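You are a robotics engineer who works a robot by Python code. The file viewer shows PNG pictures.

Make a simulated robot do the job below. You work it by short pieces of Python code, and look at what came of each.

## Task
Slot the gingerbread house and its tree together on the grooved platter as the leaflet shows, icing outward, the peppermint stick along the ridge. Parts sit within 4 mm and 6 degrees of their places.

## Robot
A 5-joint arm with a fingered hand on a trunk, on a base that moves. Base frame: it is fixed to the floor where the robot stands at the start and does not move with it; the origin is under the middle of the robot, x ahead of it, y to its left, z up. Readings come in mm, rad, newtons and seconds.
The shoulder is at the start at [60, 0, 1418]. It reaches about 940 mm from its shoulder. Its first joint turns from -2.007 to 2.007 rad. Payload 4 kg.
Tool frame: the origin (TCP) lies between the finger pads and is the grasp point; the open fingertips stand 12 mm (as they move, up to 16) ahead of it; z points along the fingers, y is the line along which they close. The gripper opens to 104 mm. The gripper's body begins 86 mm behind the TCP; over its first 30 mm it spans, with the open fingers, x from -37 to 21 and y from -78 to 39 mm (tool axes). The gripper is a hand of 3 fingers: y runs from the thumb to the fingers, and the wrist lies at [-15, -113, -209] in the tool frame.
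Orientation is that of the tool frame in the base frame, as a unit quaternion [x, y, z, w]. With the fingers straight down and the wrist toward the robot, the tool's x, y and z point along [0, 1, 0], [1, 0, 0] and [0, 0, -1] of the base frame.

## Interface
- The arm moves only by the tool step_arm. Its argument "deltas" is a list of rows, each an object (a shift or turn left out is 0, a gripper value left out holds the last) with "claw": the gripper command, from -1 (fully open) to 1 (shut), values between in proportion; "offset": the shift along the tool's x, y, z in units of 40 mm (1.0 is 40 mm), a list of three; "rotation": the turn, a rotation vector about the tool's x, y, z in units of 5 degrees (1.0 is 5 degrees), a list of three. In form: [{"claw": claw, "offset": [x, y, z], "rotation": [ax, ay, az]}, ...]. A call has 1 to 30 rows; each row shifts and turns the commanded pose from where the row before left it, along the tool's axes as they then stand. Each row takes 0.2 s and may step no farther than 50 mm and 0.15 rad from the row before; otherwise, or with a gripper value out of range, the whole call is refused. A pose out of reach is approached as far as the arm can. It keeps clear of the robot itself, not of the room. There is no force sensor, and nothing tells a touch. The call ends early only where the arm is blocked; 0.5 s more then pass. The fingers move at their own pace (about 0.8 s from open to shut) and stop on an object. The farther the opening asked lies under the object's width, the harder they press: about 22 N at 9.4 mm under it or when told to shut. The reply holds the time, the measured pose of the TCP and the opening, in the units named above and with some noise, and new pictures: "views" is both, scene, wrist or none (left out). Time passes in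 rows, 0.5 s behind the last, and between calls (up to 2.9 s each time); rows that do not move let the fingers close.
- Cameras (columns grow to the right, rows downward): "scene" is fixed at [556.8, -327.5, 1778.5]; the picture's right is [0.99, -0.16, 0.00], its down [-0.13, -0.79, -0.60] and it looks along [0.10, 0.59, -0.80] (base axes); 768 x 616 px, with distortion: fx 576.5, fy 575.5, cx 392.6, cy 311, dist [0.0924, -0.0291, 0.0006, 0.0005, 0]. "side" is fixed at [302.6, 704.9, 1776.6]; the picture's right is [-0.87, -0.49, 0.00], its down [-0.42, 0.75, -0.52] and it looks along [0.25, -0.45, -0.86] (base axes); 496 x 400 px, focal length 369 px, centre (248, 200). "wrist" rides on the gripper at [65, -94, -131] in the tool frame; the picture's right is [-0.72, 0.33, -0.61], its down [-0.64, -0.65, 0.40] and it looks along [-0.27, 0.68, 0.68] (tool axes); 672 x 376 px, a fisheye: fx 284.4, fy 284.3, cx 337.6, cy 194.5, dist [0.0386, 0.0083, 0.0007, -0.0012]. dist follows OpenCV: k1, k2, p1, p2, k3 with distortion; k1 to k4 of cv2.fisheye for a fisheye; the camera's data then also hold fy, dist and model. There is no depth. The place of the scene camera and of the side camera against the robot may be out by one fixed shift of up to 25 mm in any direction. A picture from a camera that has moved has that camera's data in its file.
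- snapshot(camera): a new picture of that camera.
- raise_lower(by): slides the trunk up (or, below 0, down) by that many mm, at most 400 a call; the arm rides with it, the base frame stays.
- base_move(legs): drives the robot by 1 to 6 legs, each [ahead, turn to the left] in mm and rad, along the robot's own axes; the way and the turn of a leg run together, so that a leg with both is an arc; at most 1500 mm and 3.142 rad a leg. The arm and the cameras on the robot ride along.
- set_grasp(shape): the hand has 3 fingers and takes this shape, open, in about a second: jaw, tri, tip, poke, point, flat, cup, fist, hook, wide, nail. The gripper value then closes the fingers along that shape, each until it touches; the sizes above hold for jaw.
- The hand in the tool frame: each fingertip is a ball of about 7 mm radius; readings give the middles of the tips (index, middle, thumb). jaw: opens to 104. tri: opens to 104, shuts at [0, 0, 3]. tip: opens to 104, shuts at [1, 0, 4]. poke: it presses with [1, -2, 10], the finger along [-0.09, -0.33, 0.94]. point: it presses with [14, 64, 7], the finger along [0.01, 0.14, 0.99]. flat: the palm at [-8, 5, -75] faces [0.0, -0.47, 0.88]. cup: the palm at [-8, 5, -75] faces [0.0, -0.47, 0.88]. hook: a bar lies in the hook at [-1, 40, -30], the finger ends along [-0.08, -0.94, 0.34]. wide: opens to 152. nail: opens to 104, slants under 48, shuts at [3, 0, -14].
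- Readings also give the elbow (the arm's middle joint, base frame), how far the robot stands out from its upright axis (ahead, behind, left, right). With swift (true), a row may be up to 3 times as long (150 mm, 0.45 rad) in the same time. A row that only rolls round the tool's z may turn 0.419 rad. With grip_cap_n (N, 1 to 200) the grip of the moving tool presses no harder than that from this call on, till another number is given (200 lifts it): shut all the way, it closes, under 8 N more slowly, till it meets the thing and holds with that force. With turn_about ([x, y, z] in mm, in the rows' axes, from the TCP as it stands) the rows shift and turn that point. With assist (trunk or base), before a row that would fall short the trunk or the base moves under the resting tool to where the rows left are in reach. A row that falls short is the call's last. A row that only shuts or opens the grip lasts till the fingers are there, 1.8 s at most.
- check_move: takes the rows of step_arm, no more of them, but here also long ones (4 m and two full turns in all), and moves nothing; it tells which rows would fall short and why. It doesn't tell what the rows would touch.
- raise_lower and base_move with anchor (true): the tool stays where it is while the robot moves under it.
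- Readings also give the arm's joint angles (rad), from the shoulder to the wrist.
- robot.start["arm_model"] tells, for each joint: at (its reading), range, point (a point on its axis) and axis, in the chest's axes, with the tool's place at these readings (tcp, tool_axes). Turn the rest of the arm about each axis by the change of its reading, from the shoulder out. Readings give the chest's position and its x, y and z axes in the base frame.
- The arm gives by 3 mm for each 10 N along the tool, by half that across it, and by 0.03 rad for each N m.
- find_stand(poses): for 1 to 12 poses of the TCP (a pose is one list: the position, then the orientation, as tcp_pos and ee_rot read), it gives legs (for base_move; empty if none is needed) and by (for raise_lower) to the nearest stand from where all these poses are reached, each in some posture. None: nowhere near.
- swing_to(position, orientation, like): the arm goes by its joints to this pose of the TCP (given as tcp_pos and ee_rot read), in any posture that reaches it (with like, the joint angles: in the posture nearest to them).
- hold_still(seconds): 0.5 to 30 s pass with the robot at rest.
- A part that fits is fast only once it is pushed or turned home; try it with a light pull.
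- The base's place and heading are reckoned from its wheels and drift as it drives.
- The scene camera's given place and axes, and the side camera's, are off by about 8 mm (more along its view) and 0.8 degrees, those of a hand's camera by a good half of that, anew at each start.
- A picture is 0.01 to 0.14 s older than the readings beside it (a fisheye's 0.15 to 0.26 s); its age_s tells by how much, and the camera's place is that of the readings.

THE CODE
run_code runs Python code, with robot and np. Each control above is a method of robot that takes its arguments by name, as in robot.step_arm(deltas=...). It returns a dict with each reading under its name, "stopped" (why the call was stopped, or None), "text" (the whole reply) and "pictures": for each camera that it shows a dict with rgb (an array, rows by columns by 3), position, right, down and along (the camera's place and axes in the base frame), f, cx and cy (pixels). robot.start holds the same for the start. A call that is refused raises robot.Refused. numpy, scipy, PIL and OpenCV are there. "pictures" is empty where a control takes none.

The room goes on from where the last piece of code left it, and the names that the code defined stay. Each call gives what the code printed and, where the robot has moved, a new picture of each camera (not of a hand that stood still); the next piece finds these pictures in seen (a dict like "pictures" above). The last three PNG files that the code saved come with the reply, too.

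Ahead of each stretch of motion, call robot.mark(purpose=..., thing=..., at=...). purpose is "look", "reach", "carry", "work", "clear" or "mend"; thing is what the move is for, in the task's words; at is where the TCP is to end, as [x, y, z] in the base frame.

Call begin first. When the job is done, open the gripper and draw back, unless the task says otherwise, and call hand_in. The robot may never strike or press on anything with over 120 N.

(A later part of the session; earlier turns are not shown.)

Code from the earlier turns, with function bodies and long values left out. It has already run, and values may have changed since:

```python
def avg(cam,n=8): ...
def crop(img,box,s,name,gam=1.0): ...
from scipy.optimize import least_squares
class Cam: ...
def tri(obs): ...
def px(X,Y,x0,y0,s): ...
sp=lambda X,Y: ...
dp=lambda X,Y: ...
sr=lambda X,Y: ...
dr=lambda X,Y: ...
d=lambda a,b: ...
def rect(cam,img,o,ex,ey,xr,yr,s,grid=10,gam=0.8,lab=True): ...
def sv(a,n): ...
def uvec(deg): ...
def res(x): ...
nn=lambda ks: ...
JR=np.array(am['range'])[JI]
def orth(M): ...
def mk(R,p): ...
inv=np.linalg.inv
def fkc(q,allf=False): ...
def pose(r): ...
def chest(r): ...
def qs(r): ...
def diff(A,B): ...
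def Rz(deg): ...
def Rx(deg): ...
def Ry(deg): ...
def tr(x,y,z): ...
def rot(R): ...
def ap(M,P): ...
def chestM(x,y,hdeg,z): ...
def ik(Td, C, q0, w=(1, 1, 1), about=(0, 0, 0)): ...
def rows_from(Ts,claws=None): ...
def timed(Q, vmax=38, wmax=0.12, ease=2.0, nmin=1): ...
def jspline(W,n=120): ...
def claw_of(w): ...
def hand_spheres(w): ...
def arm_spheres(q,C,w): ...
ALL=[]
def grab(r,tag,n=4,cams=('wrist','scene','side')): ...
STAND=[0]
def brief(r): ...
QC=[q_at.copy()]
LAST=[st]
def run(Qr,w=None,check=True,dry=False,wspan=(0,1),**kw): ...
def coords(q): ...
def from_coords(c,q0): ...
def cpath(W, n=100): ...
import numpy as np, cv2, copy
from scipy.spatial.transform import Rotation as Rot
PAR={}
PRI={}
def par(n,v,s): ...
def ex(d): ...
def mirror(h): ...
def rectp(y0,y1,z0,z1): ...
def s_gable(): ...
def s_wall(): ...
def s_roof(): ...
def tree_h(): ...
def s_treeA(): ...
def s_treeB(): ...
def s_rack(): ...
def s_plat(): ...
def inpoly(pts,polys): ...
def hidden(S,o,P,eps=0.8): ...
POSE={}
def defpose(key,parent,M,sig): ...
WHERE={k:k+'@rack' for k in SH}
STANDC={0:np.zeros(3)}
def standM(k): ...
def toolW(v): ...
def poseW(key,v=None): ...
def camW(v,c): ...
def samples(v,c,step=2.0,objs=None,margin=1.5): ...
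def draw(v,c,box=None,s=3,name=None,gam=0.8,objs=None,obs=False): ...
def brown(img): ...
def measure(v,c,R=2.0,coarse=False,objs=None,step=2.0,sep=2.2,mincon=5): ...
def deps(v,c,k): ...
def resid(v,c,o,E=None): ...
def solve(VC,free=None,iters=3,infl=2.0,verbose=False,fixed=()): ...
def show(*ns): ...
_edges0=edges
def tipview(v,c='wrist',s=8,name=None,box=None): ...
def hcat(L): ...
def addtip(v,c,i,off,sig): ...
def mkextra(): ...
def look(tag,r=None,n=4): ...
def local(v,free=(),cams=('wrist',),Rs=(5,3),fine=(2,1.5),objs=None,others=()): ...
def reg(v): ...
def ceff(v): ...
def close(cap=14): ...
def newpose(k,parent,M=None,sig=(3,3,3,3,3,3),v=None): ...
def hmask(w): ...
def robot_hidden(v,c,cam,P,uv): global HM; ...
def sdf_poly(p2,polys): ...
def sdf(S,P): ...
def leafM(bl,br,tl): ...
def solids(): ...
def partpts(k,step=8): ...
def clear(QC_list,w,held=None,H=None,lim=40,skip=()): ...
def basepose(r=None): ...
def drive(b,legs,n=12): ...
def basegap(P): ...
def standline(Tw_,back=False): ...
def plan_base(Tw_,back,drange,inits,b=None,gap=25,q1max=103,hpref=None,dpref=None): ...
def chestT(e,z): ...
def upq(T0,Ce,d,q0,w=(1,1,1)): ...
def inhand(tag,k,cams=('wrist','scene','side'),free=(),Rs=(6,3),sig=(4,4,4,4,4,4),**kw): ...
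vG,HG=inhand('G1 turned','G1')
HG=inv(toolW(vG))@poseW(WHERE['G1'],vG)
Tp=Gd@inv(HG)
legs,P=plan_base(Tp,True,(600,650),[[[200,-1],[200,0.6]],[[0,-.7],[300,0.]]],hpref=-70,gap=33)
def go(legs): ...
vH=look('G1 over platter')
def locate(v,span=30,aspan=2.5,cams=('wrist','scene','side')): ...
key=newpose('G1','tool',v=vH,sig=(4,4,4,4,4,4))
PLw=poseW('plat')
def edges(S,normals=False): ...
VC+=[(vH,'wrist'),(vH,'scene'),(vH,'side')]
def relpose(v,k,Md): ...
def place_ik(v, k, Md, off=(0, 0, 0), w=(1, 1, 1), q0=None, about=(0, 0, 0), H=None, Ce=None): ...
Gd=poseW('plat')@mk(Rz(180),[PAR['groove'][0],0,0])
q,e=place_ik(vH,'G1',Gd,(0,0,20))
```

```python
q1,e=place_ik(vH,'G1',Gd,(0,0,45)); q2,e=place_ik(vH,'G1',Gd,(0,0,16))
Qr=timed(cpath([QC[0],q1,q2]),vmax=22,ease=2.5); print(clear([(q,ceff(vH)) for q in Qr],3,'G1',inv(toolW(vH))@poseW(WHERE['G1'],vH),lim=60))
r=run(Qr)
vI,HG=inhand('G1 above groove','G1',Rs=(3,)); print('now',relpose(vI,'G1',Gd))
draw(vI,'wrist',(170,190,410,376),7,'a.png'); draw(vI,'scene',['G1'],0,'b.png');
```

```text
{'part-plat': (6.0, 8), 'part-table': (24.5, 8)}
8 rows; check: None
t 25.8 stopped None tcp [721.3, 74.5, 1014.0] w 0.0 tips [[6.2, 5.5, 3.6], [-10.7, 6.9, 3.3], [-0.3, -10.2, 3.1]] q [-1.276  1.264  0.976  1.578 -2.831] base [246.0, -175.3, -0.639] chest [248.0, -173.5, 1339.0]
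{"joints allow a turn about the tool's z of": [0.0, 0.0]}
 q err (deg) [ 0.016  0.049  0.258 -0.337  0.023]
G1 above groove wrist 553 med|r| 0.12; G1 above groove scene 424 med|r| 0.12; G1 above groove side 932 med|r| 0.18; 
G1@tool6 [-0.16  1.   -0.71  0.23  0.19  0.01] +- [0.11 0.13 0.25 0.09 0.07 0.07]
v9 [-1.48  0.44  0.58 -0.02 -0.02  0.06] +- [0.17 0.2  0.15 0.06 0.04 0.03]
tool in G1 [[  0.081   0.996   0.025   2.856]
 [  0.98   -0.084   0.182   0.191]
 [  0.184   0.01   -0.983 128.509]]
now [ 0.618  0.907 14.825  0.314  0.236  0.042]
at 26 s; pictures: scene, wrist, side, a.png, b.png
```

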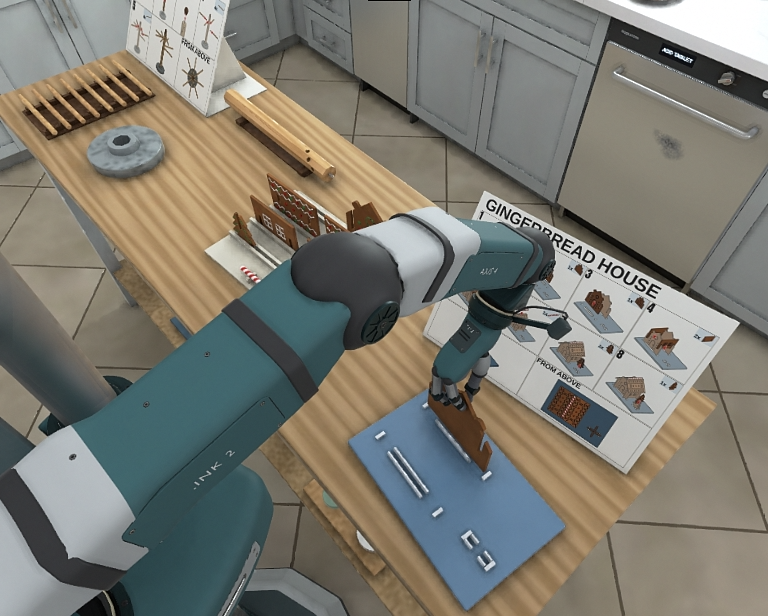

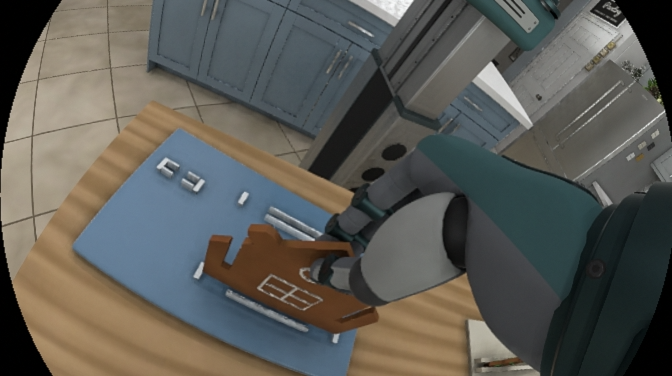

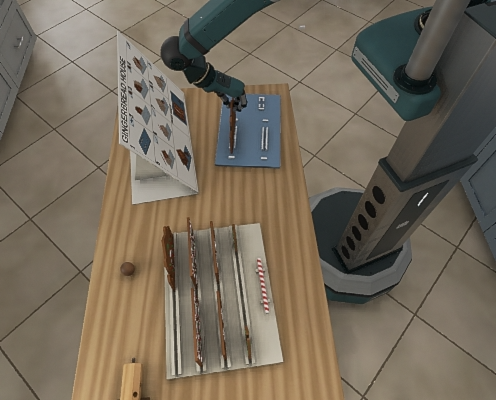

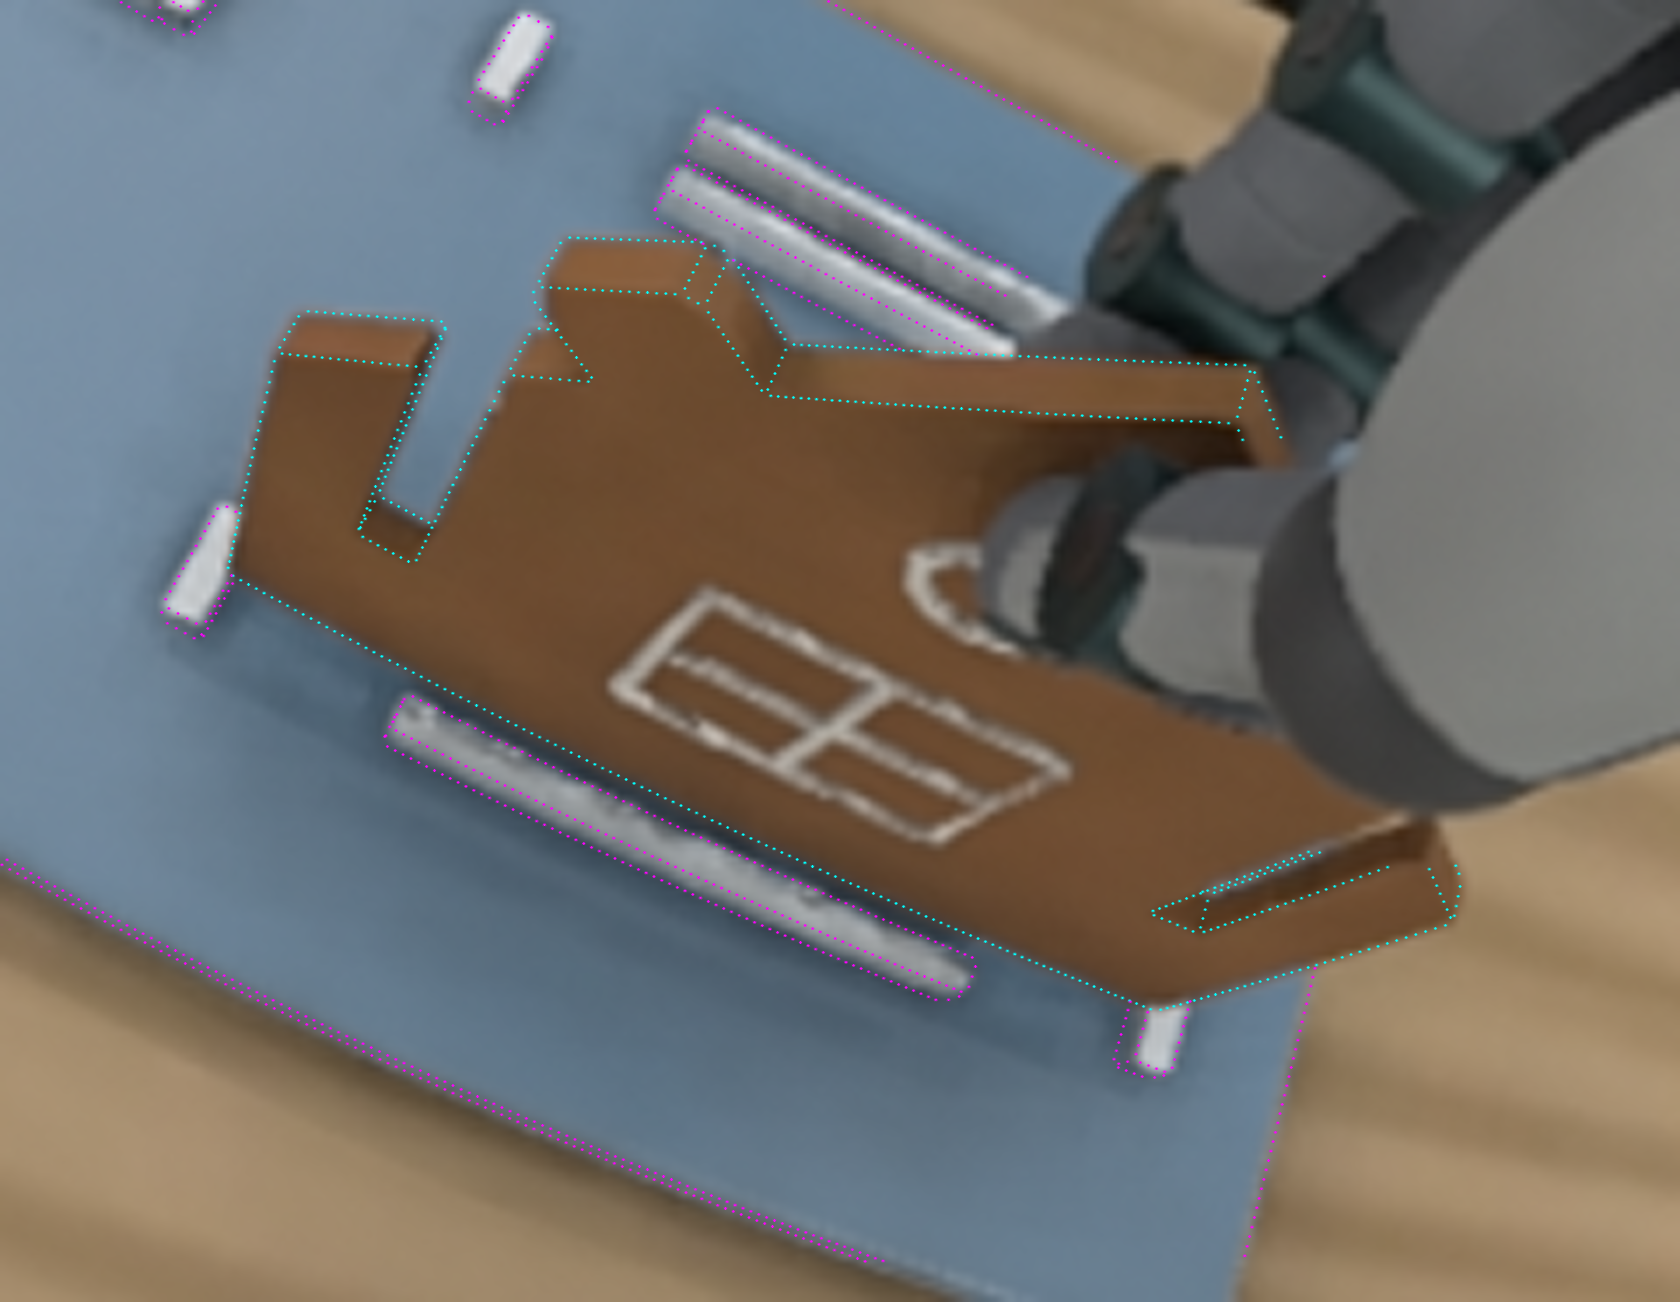

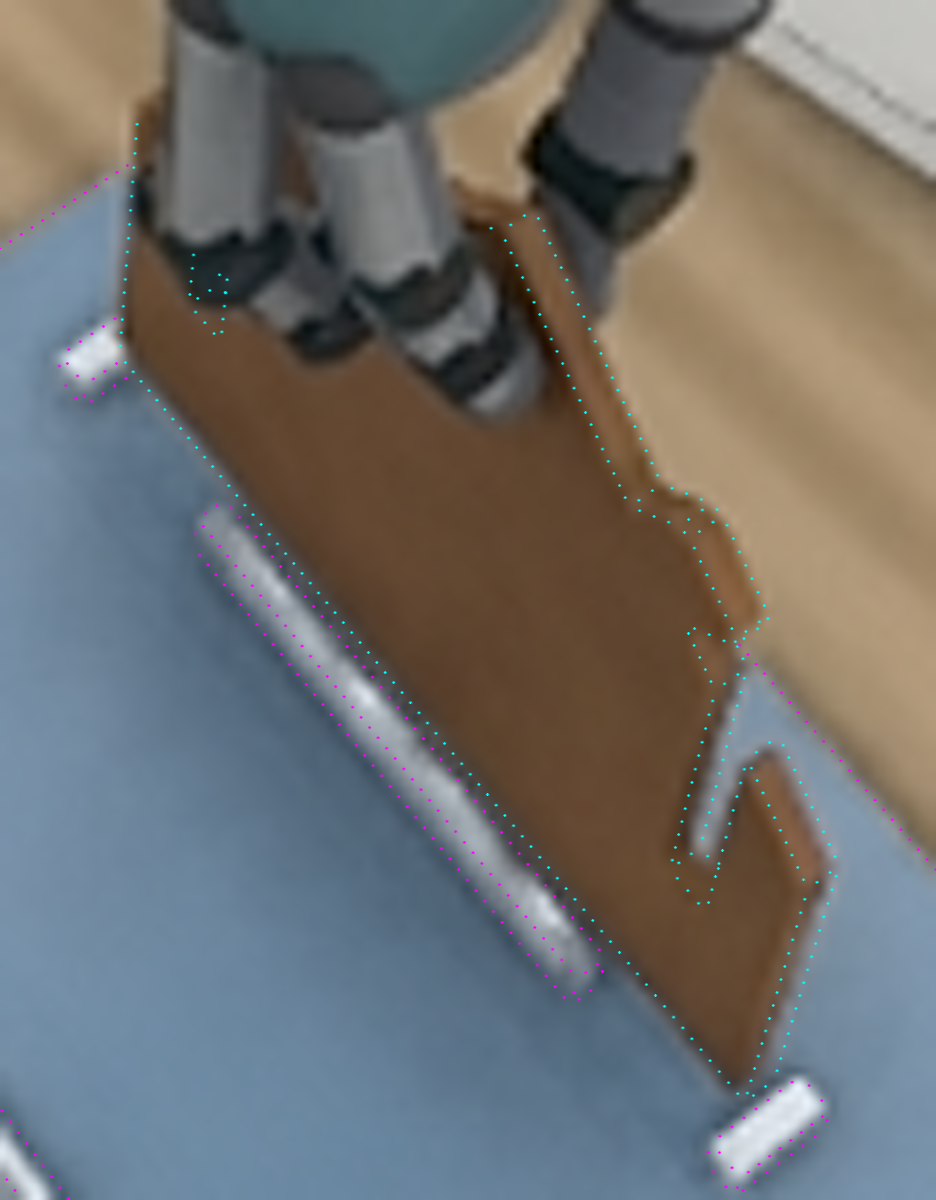

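```python
q1,e=place_ik(vI,'G1',Gd,(0,0,12)); q2,e=place_ik(vI,'G1',Gd,(0,0,8.8)); print(e)
r=run(np.array([QC[0],q1,q2]),check=False)
vJ,HG=inhand('G1 in rails','G1',Rs=()); print('now',relpose(vJ,'G1',Gd))
draw(vJ,'wrist',(170,190,410,376),6,'a.png');
```

```text
[-0.     0.    -0.     0.217  0.036  0.245]
t 26.5 stopped None tcp [721.8, 75.9, 1008.6] w 0.0 tips [[6.2, 5.5, 3.6], [-10.7, 6.9, 3.3], [-0.3, -10.2, 3.1]] q [-1.278  1.281  0.958  1.578 -2.831] base [246.0, -175.3, -0.639] chest [248.1, -173.5, 1339.0]
{"joints allow a turn about the tool's z of": [0.0, 0.0]}
 q err (deg) [-0.057 -0.166  0.53  -0.634  0.228]
G1 in rails wrist 504 med|r| 0.15; G1 in rails scene 463 med|r| 0.10; G1 in rails side 942 med|r| 0.17; 
G1@tool7 [ 0.11 -2.41  0.08 -1.06 -0.05 -0.43] +- [0.12 0.14 0.23 0.09 0.07 0.07]
v10 [-0.07 -0.43 -2.57 -0.02 -0.1   0.03] +- [0.18 0.2  0.17 0.06 0.04 0.03]
tool in G1 [[  0.074   0.997   0.023   2.839]
 [  0.977  -0.077   0.2     0.246]
 [  0.202   0.008  -0.979 128.455]]
now [ 0.54  -1.557 11.567 -0.67   0.088 -0.382]
at 27 s; pictures: scene, wrist, side, a.png
```

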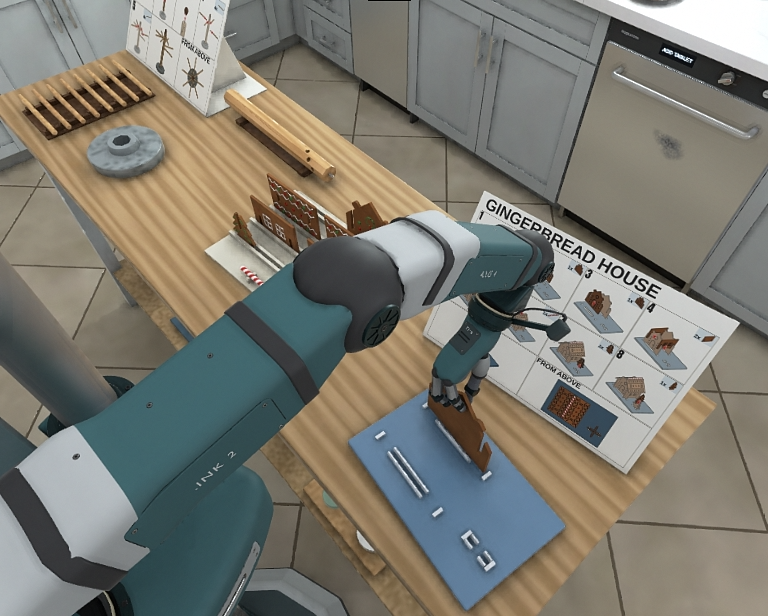

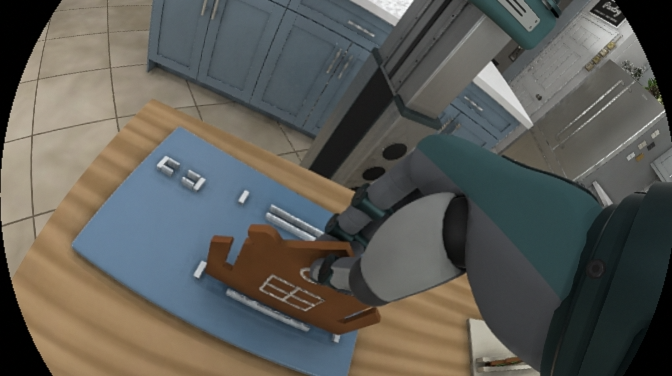

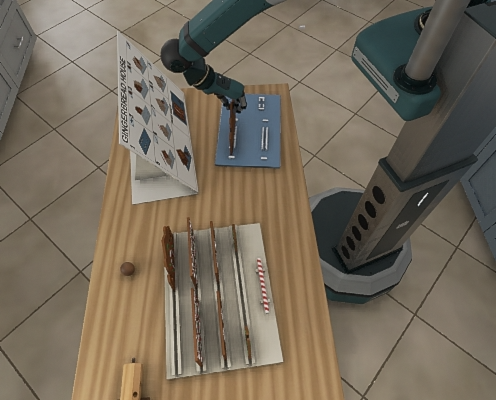

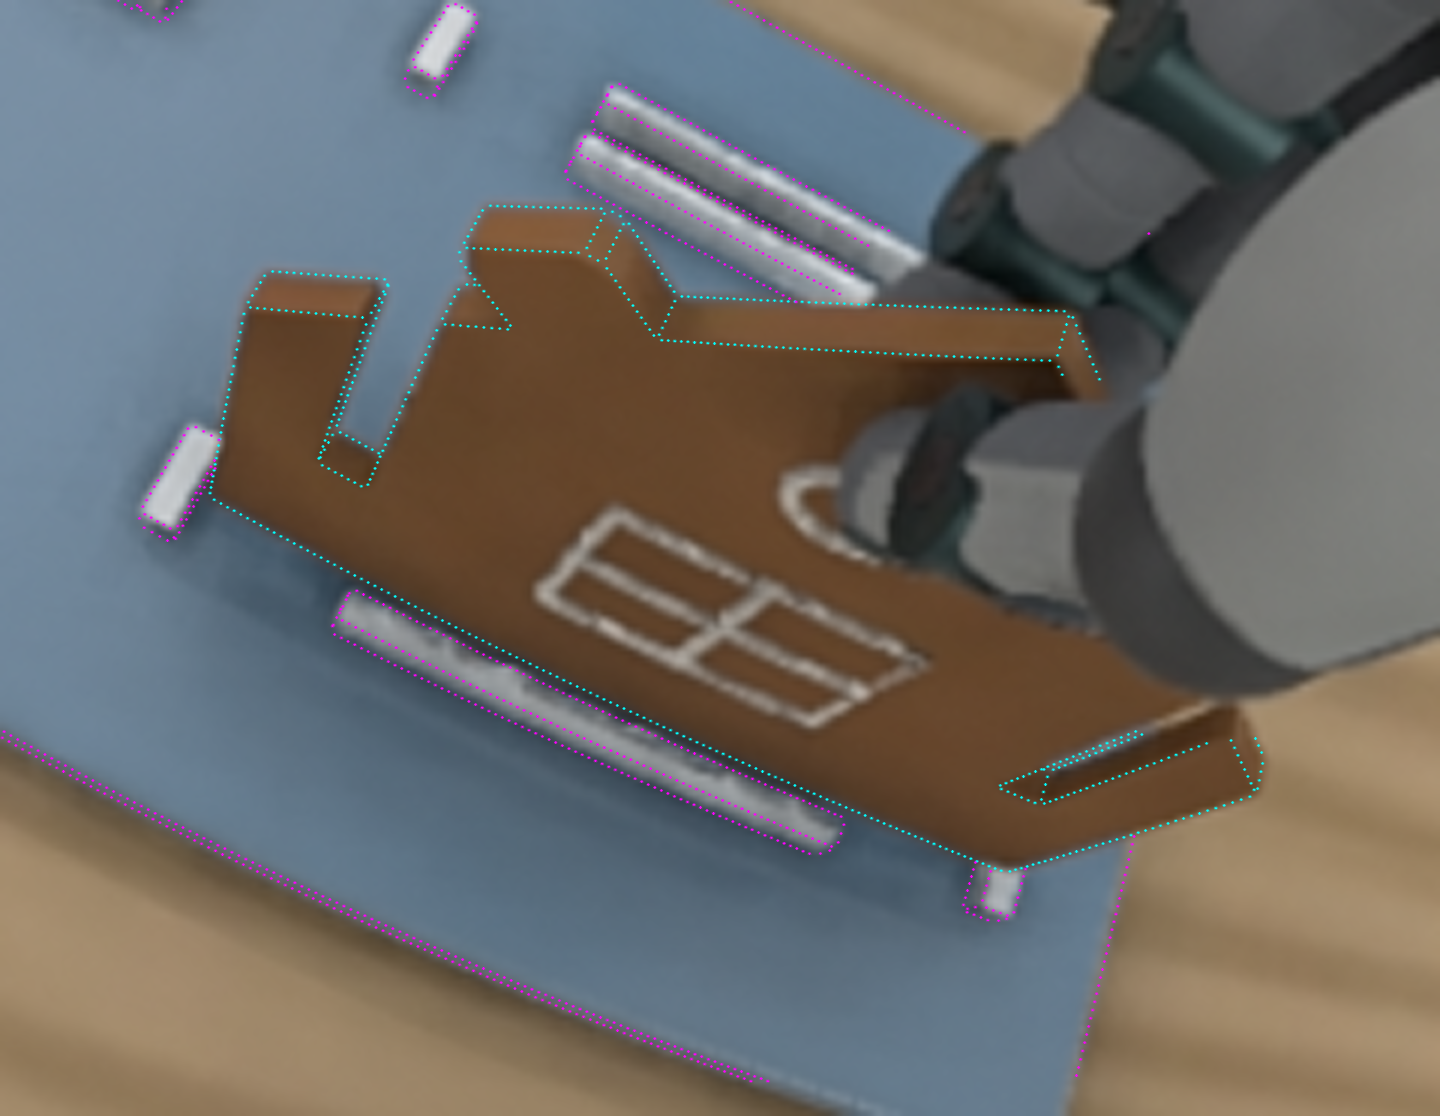

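```python
def xprofile(v,c,M,xc,yr,z0=10,half=16):
    cam=camW(v,c); xs=np.arange(xc-half,xc+half,0.1); ys=np.linspace(yr[0],yr[1],60); X,Y=np.meshgrid(xs,ys)
    uv=cam.proj(ap(M,np.stack([X,Y,np.full_like(X,z0)],-1))).astype(np.float32); a=cv2.remap(np.asarray(v[c]['rgb'],np.float32),uv[...,0],uv[...,1],cv2.INTER_CUBIC).mean(0)
    return xs,a,ap(inv(M),cam.pos)
def plotprof(L,name,H=190):
    im=np.full((H*len(L),1400,3),255,np.uint8)
    for i,(lab,xs,a,o) in enumerate(L):
        X=((xs-xs[0])/(xs[-1]-xs[0])*1380+10)
        for x in np.arange(np.ceil(xs[0]),xs[-1]):
            xx=int(np.interp(x,xs,X)); cv2.line(im,(xx,i*H),(xx,i*H+H-14),(215,215,215),1); cv2.putText(im,'%d'%x,(xx-9,i*H+H-3),0,0.35,(0,0,0))
        for j in range(len(xs)-1): cv2.rectangle(im,(int(X[j]),i*H),(int(X[j+1]),i*H+22),[int(t) for t in np.clip(a[j],0,255)],-1)
        for ch,col in((0,(255,0,0)),(2,(0,0,255))): cv2.polylines(im,[np.c_[X,i*H+H-14-a[:,ch]*(H-40)/255].astype(np.int32)],False,col,1,cv2.LINE_AA)
        cv2.putText(im,'%s slope dx/dz=%.2f'%(lab,(o[0]-xs.mean())/(o[2]-10)),(12,i*H+40),0,0.5,(0,0,0))
    sv(im,name)
PLw=poseW('plat'); gx=PAR['groove'][0]
plotprof([(l,)+xprofile(v,c,PLw,x,yr) for l,v,c,x,yr in [('H far',vH,'wrist',gx,(-35,35)),('scene far',ALL[0],'scene',gx,(-35,35)),('scene near',ALL[0],'scene',-gx,(-35,35)),('I near',vI,'wrist',-gx,(-42,-15)),('start near',ALL[0],'wrist',-gx,(-30,30))]],'a.png')
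plotprof([(l,)+xprofile(v,c,PLw,x,yr) for l,v,c,x,yr in [('I far',vI,'wrist',gx,(-35,35)),('J far',vJ,'wrist',gx,(-35,35)),('I scene',vI,'scene',gx,(-35,35)),('J scene',vJ,'scene',gx,(-35,35)),('side far',ALL[0],'side',gx,(-35,35))]],'b.png')
crop(vI['wrist']['rgb'],(145,150,325,250),9,'c.png')
```

```text
at 27 s; pictures: a.png, b.png, c.png
```

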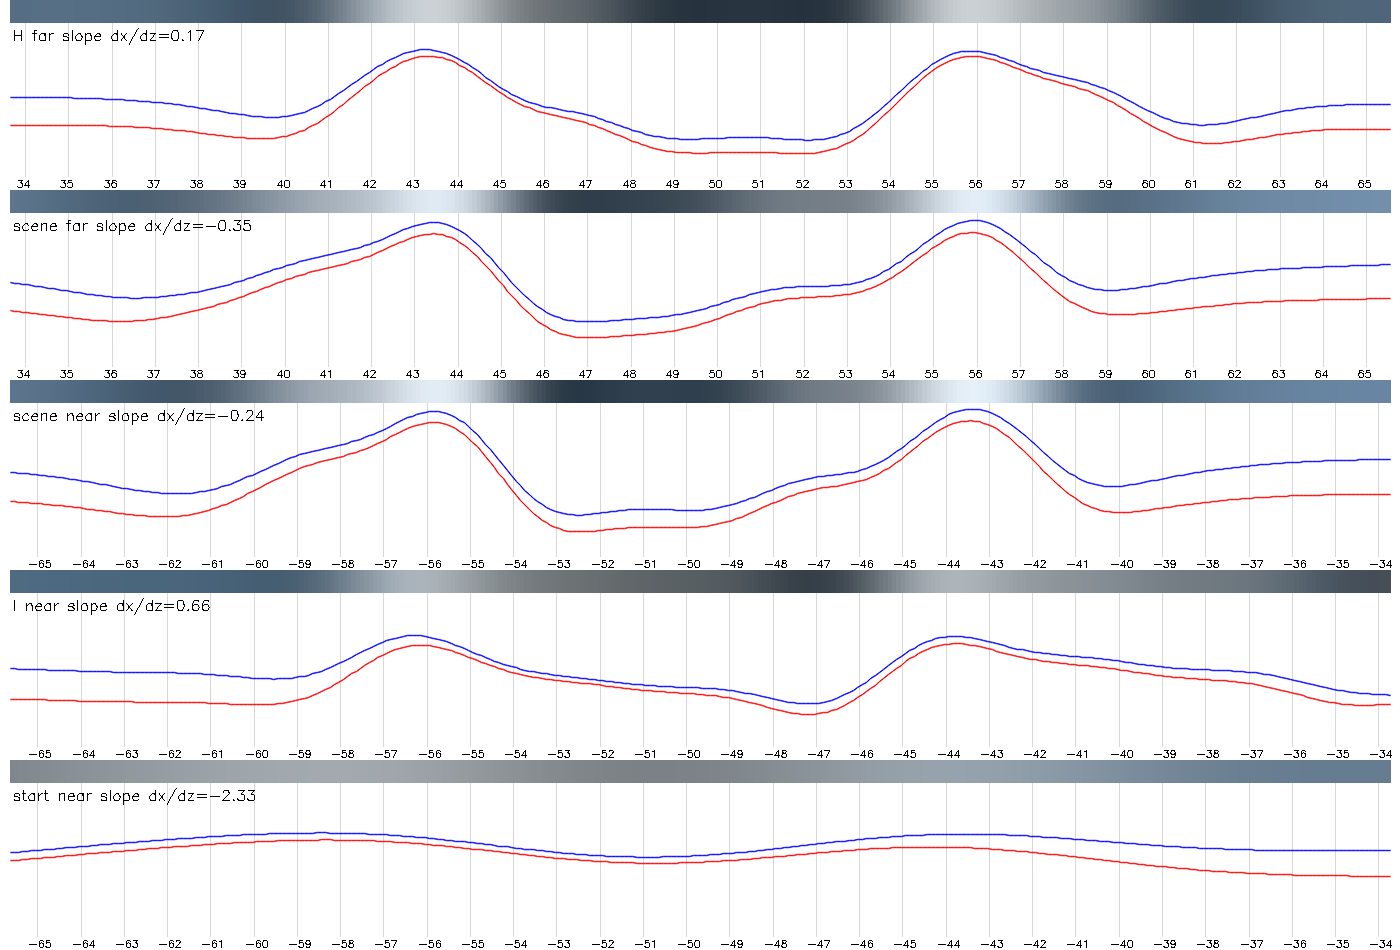

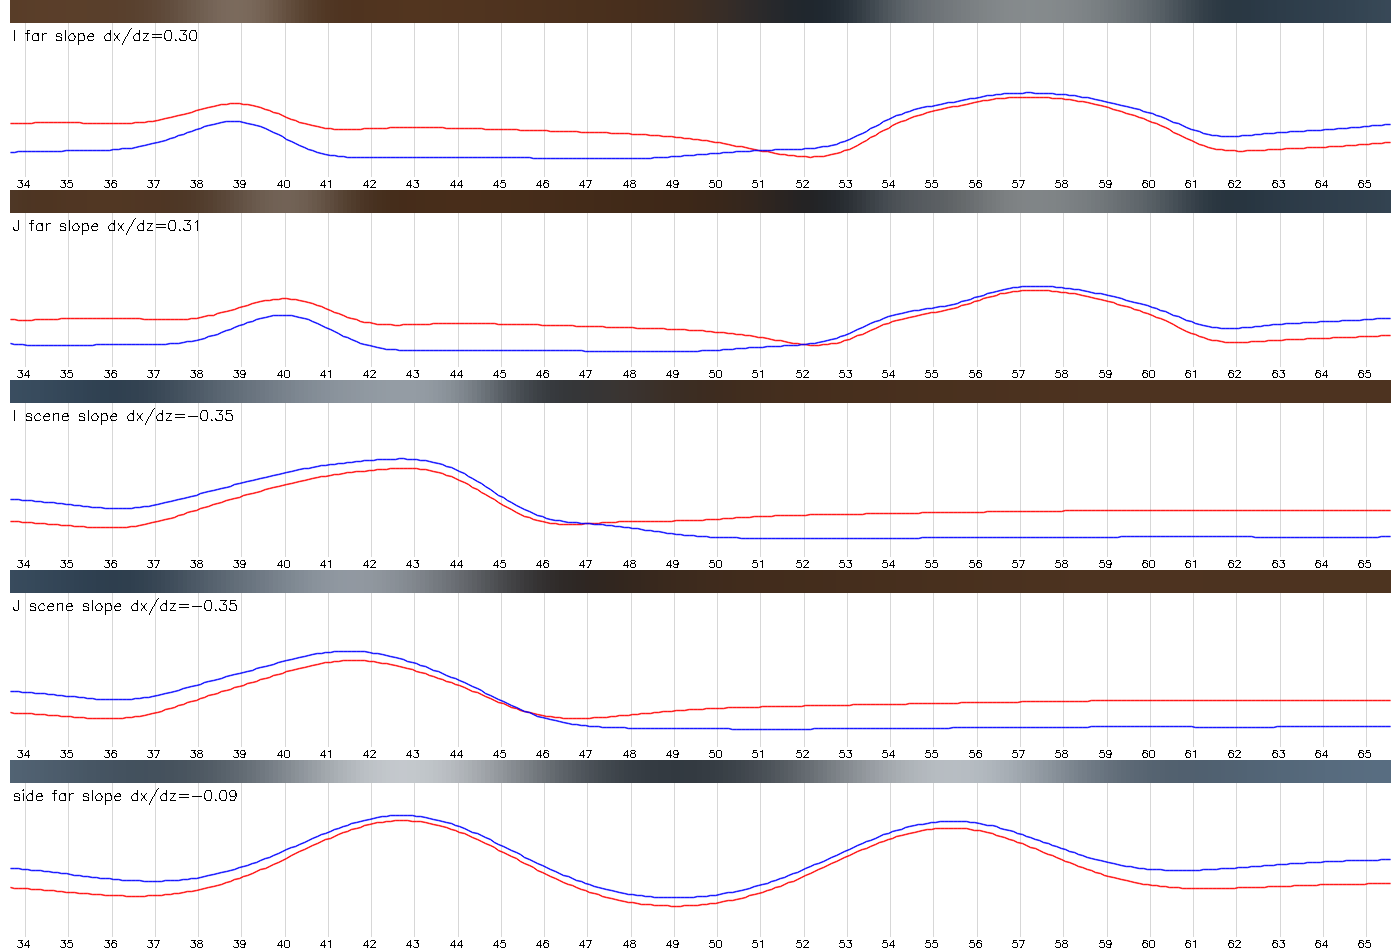

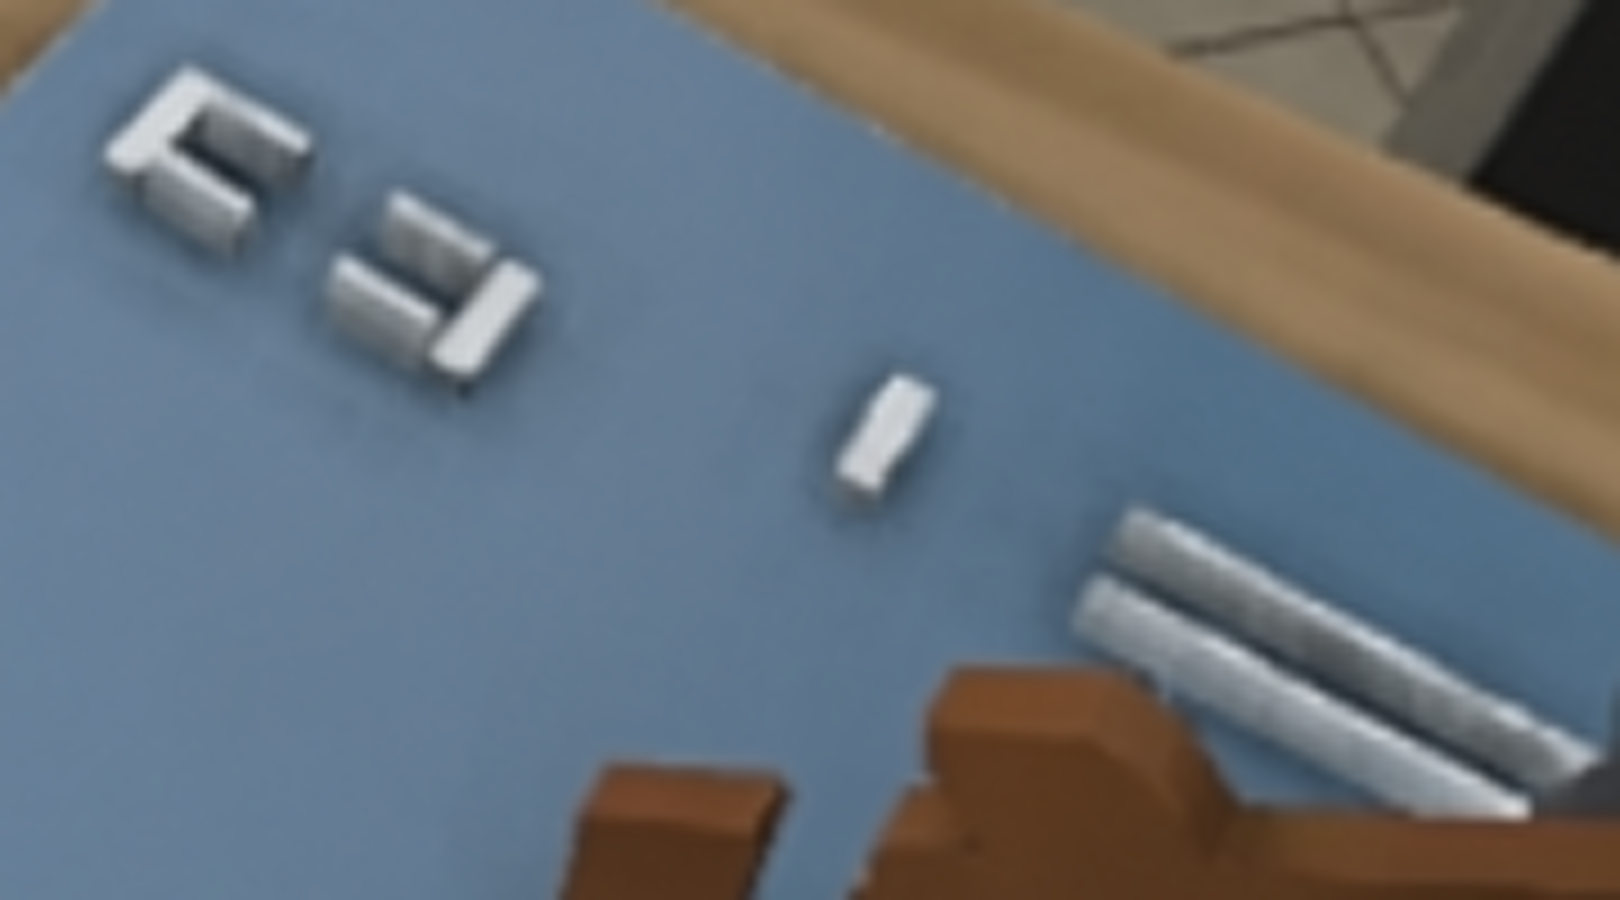

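```python
PAR['groove'][[1,2,3]]=[3.7,5,10.3]; PRI['groove'][0][[1,2,3]]=[3.7,5,10.3]
for v in (vI,vJ):
    for cams in (('wrist',),('wrist','scene','side')):
        local(v,free=[v['where']['G1']],cams=cams,Rs=(),fine=(2,1.5,1.5)); print(v['tag'],cams,relpose(v,'G1',Gd))
    print(' tool: cmd',(Gd@np.eye(4))[2,3].round(1),(chestM(0,0,0,1339)@fkc(v['qc']))[2,3].round(2),'joints',(chestM(0,0,0,1339)@fkc(qs(v['r'])))[2,3].round(2),'reading',v['r']['tcp_pos'][2],'cam',v['tool0'][2,3].round(2),'seen',toolW(v)[2,3].round(2))
vK=look('again'); print(np.abs(vK['wrist']['rgb']-vJ['wrist']['rgb']).mean(), vK['wrist']['age_s'],vJ['wrist']['age_s'])
def front(v,c,M,x,yr,zr,s=8,grid=5): return rect(camW(v,c),v[c]['rgb'],ap(M,[x,0,0]),M[:3,1],M[:3,2],yr,zr,s,grid,gam=0.6)
sv(np.vstack([front(v,'wrist',Gd,-2.85,(-95,95),(-30,45)) for v in (vI,vJ)]),'a.png')
sv(np.vstack([front(v,'scene',Gd,2.85,(-95,95),(-30,45)) for v in (vI,vJ)]),'b.png')
```

```text
G1 above groove wrist 555 med|r| 0.12; 
G1 above groove wrist 555 med|r| 0.13; 
G1@tool6 [-0.32  1.15 -0.5   0.34  0.24  0.12] +- [0.12 0.13 0.34 0.09 0.08 0.08]
v9 [-1.53  0.33  0.48 -0.01 -0.01  0.04] +- [0.18 0.25 0.16 0.06 0.04 0.03]
G1 above groove ('wrist',) [ 0.326  1.026 15.124  0.437  0.289  0.168]
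G1 above groove wrist 554 med|r| 0.11; G1 above groove scene 425 med|r| 0.12; G1 above groove side 932 med|r| 0.18; 
G1 above groove wrist 554 med|r| 0.11; G1 above groove scene 426 med|r| 0.12; G1 above groove side 932 med|r| 0.18; 
G1@tool6 [-0.15  1.01 -0.72  0.23  0.19  0.01] +- [0.11 0.13 0.24 0.09 0.07 0.07]
v9 [-1.47  0.46  0.58 -0.02 -0.02  0.06] +- [0.17 0.2  0.15 0.06 0.04 0.03]
G1 above groove ('wrist', 'scene', 'side') [ 0.639  0.919 14.824  0.313  0.233  0.04 ]
 tool: cmd 871.1 1015.64 joints 1013.67 reading 1014.0 cam 1015.31 seen 1014.46
G1 in rails wrist 507 med|r| 0.12; 
G1 in rails wrist 503 med|r| 0.12; 
G1@tool7 [-0.03 -2.37  0.42 -1.03 -0.04 -0.35] +- [0.14 0.15 0.32 0.1  0.09 0.08]
v10 [-0.16 -0.64 -2.89 -0.01 -0.1   0.01] +- [0.18 0.24 0.17 0.06 0.04 0.03]
G1 in rails ('wrist',) [ 0.159 -1.641 12.203 -0.639  0.095 -0.282]
G1 in rails wrist 508 med|r| 0.15; G1 in rails scene 462 med|r| 0.10; G1 in rails side 942 med|r| 0.17; 
G1 in rails wrist 506 med|r| 0.14; G1 in rails scene 464 med|r| 0.10; G1 in rails side 942 med|r| 0.17; 
G1@tool7 [ 0.13 -2.43  0.07 -1.06 -0.05 -0.43] +- [0.12 0.15 0.23 0.09 0.07 0.07]
v10 [-0.03 -0.43 -2.71 -0.01 -0.12  0.04] +- [0.17 0.19 0.16 0.06 0.04 0.03]
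G1 in rails ('wrist', 'scene', 'side') [ 0.528 -1.604 11.708 -0.691  0.099 -0.385]
 tool: cmd 871.1 1009.62 joints 1008.15 reading 1008.6 cam 1008.64 seen 1011.29
3.3059757 0.201 0.201
at 27 s; pictures: a.png, b.png
```

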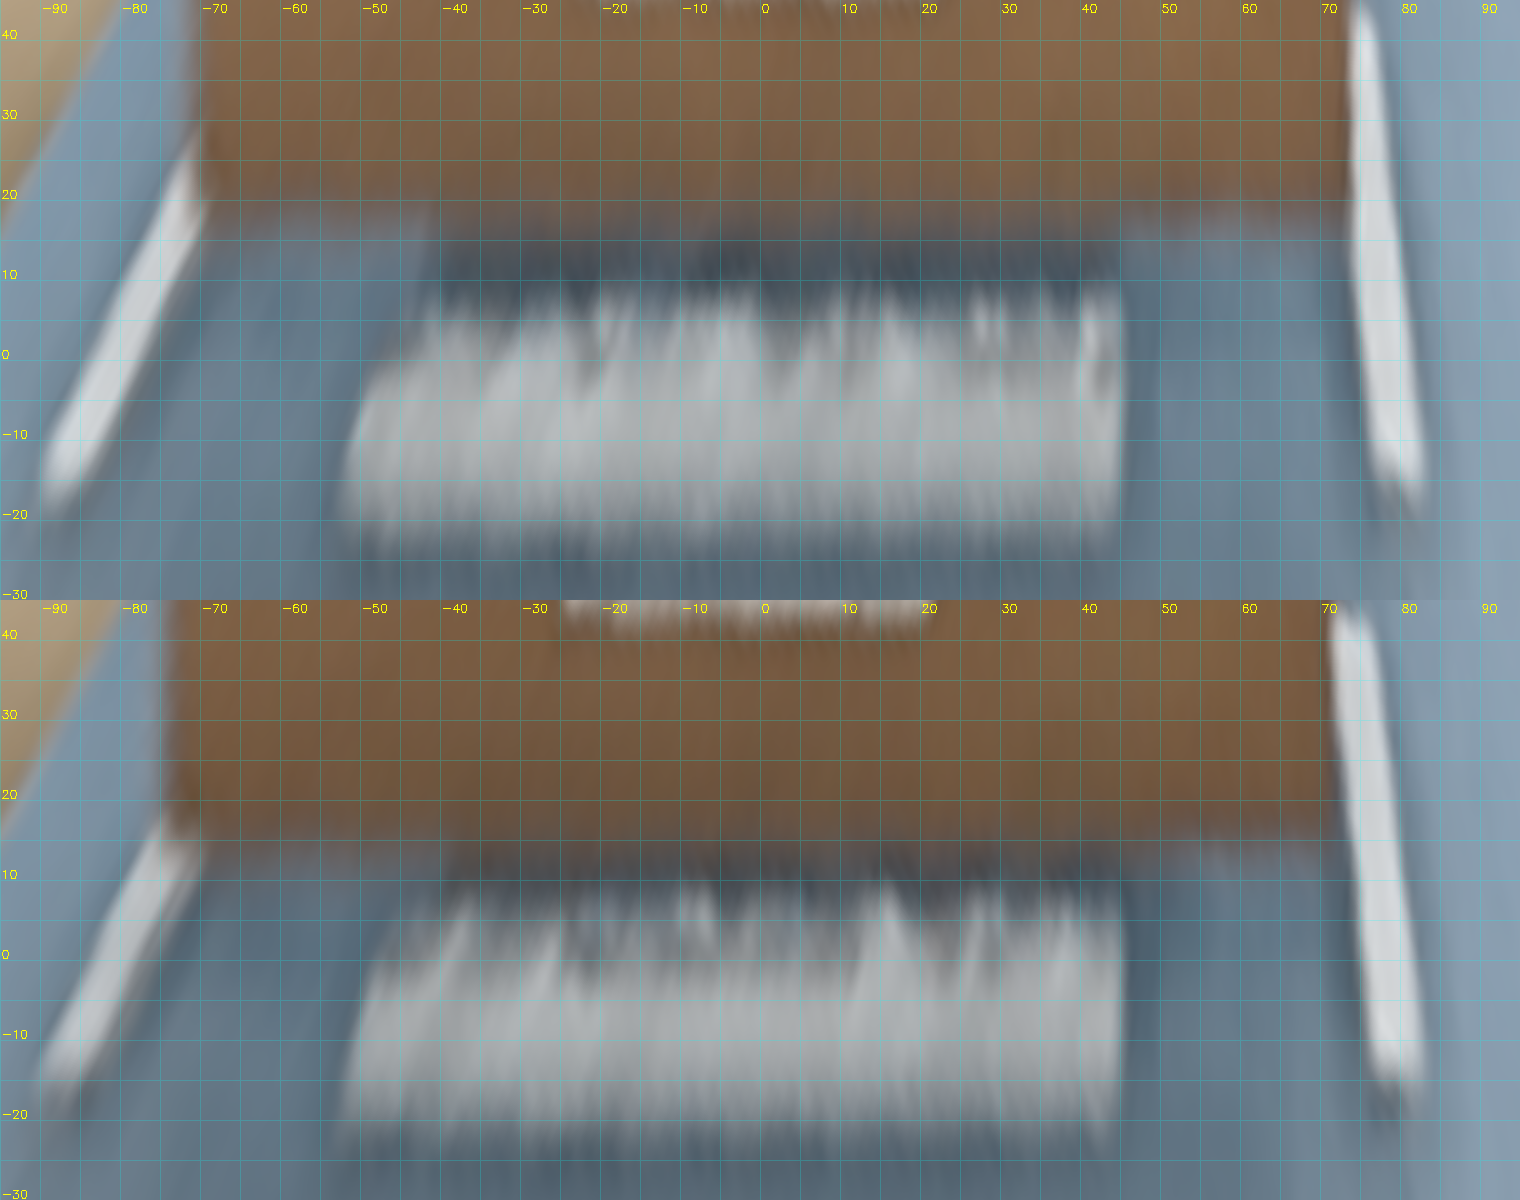

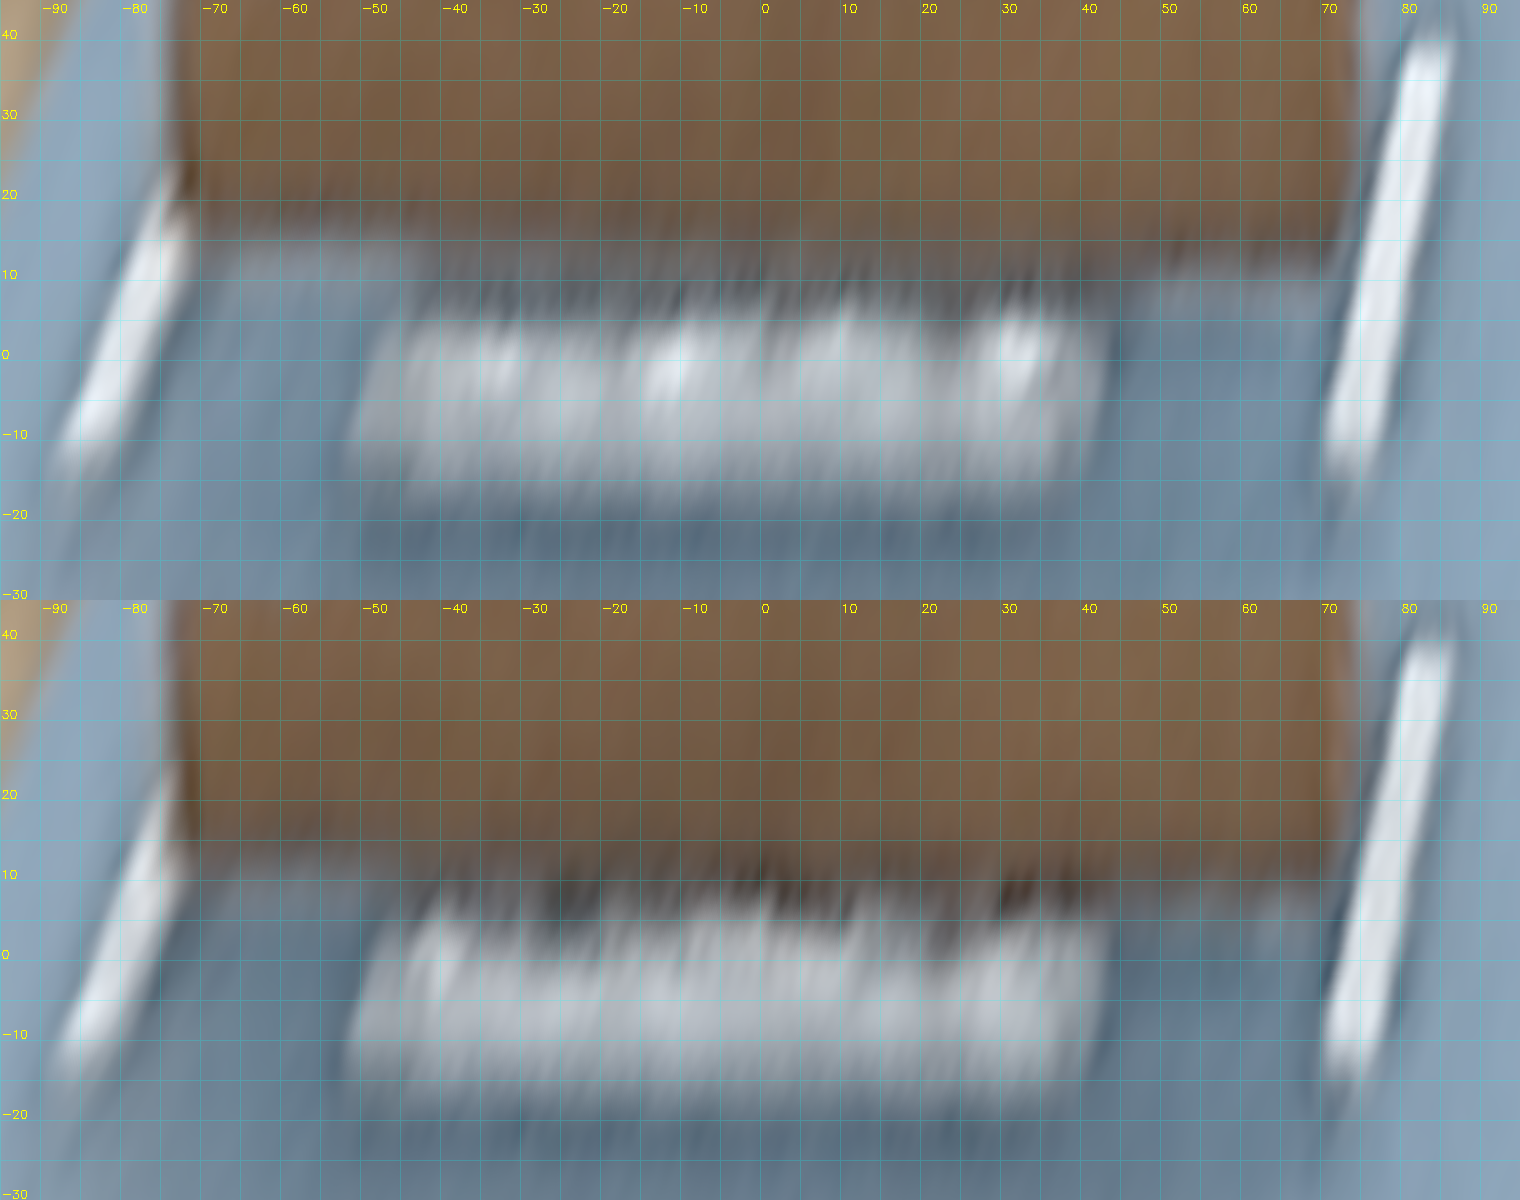

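```python
key=newpose('G1','tool',v=vK,sig=(4,4,4,4,4,4))
for cams in (('wrist',),('wrist','scene','side')):
    local(vK,free=[key],cams=cams,Rs=(3,),fine=(2,1.5)); print(cams,relpose(vK,'G1',Gd), 'tool z',toolW(vK)[2,3], vK['tool0'][2,3])
print(inv(poseW(key,vK))@toolW(vK))
dif=lambda a,b:np.clip(128+4*(a-b),0,255)
crop(dif(vK['wrist']['rgb'],vJ['wrist']['rgb']),(60,100,420,376),4,'a.png')
sv(np.vstack([front(vK,'wrist',Gd,-2.85,(-95,95),(-30,45)),front(vK,'scene',Gd,2.85,(-95,95),(-30,45))]),'b.png')
```

```text
again wrist 501 med|r| 0.12; 
G1@tool8 [-0.14  0.04  0.32  0.02 -0.01  0.07] +- [0.14 0.15 0.32 0.1  0.09 0.08]
v11 [-0.15 -0.64 -2.88 -0.01 -0.1   0.01] +- [0.18 0.24 0.17 0.06 0.04 0.03]
('wrist',) [ 0.198 -1.647 12.163 -0.649  0.083 -0.294] tool z 1011.4337808240152 1008.6412112218499
again wrist 504 med|r| 0.15; again scene 463 med|r| 0.10; again side 941 med|r| 0.18; 
G1@tool8 [ 0.01 -0.   -0.04 -0.01  0.   -0.01] +- [0.12 0.15 0.24 0.09 0.07 0.07]
v11 [-0.03 -0.45 -2.71 -0.01 -0.12  0.04] +- [0.17 0.19 0.16 0.06 0.04 0.03]
('wrist', 'scene', 'side') [ 0.529 -1.606 11.671 -0.698  0.097 -0.39 ] tool z 1011.2968691675351 1008.6412112218499
[[  0.073   0.997   0.023   2.809]
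 [  0.977  -0.077   0.201   0.246]
 [  0.202   0.008  -0.979 128.503]
 [  0.      0.      0.      1.   ]]
at 27 s; pictures: a.png, b.png
```

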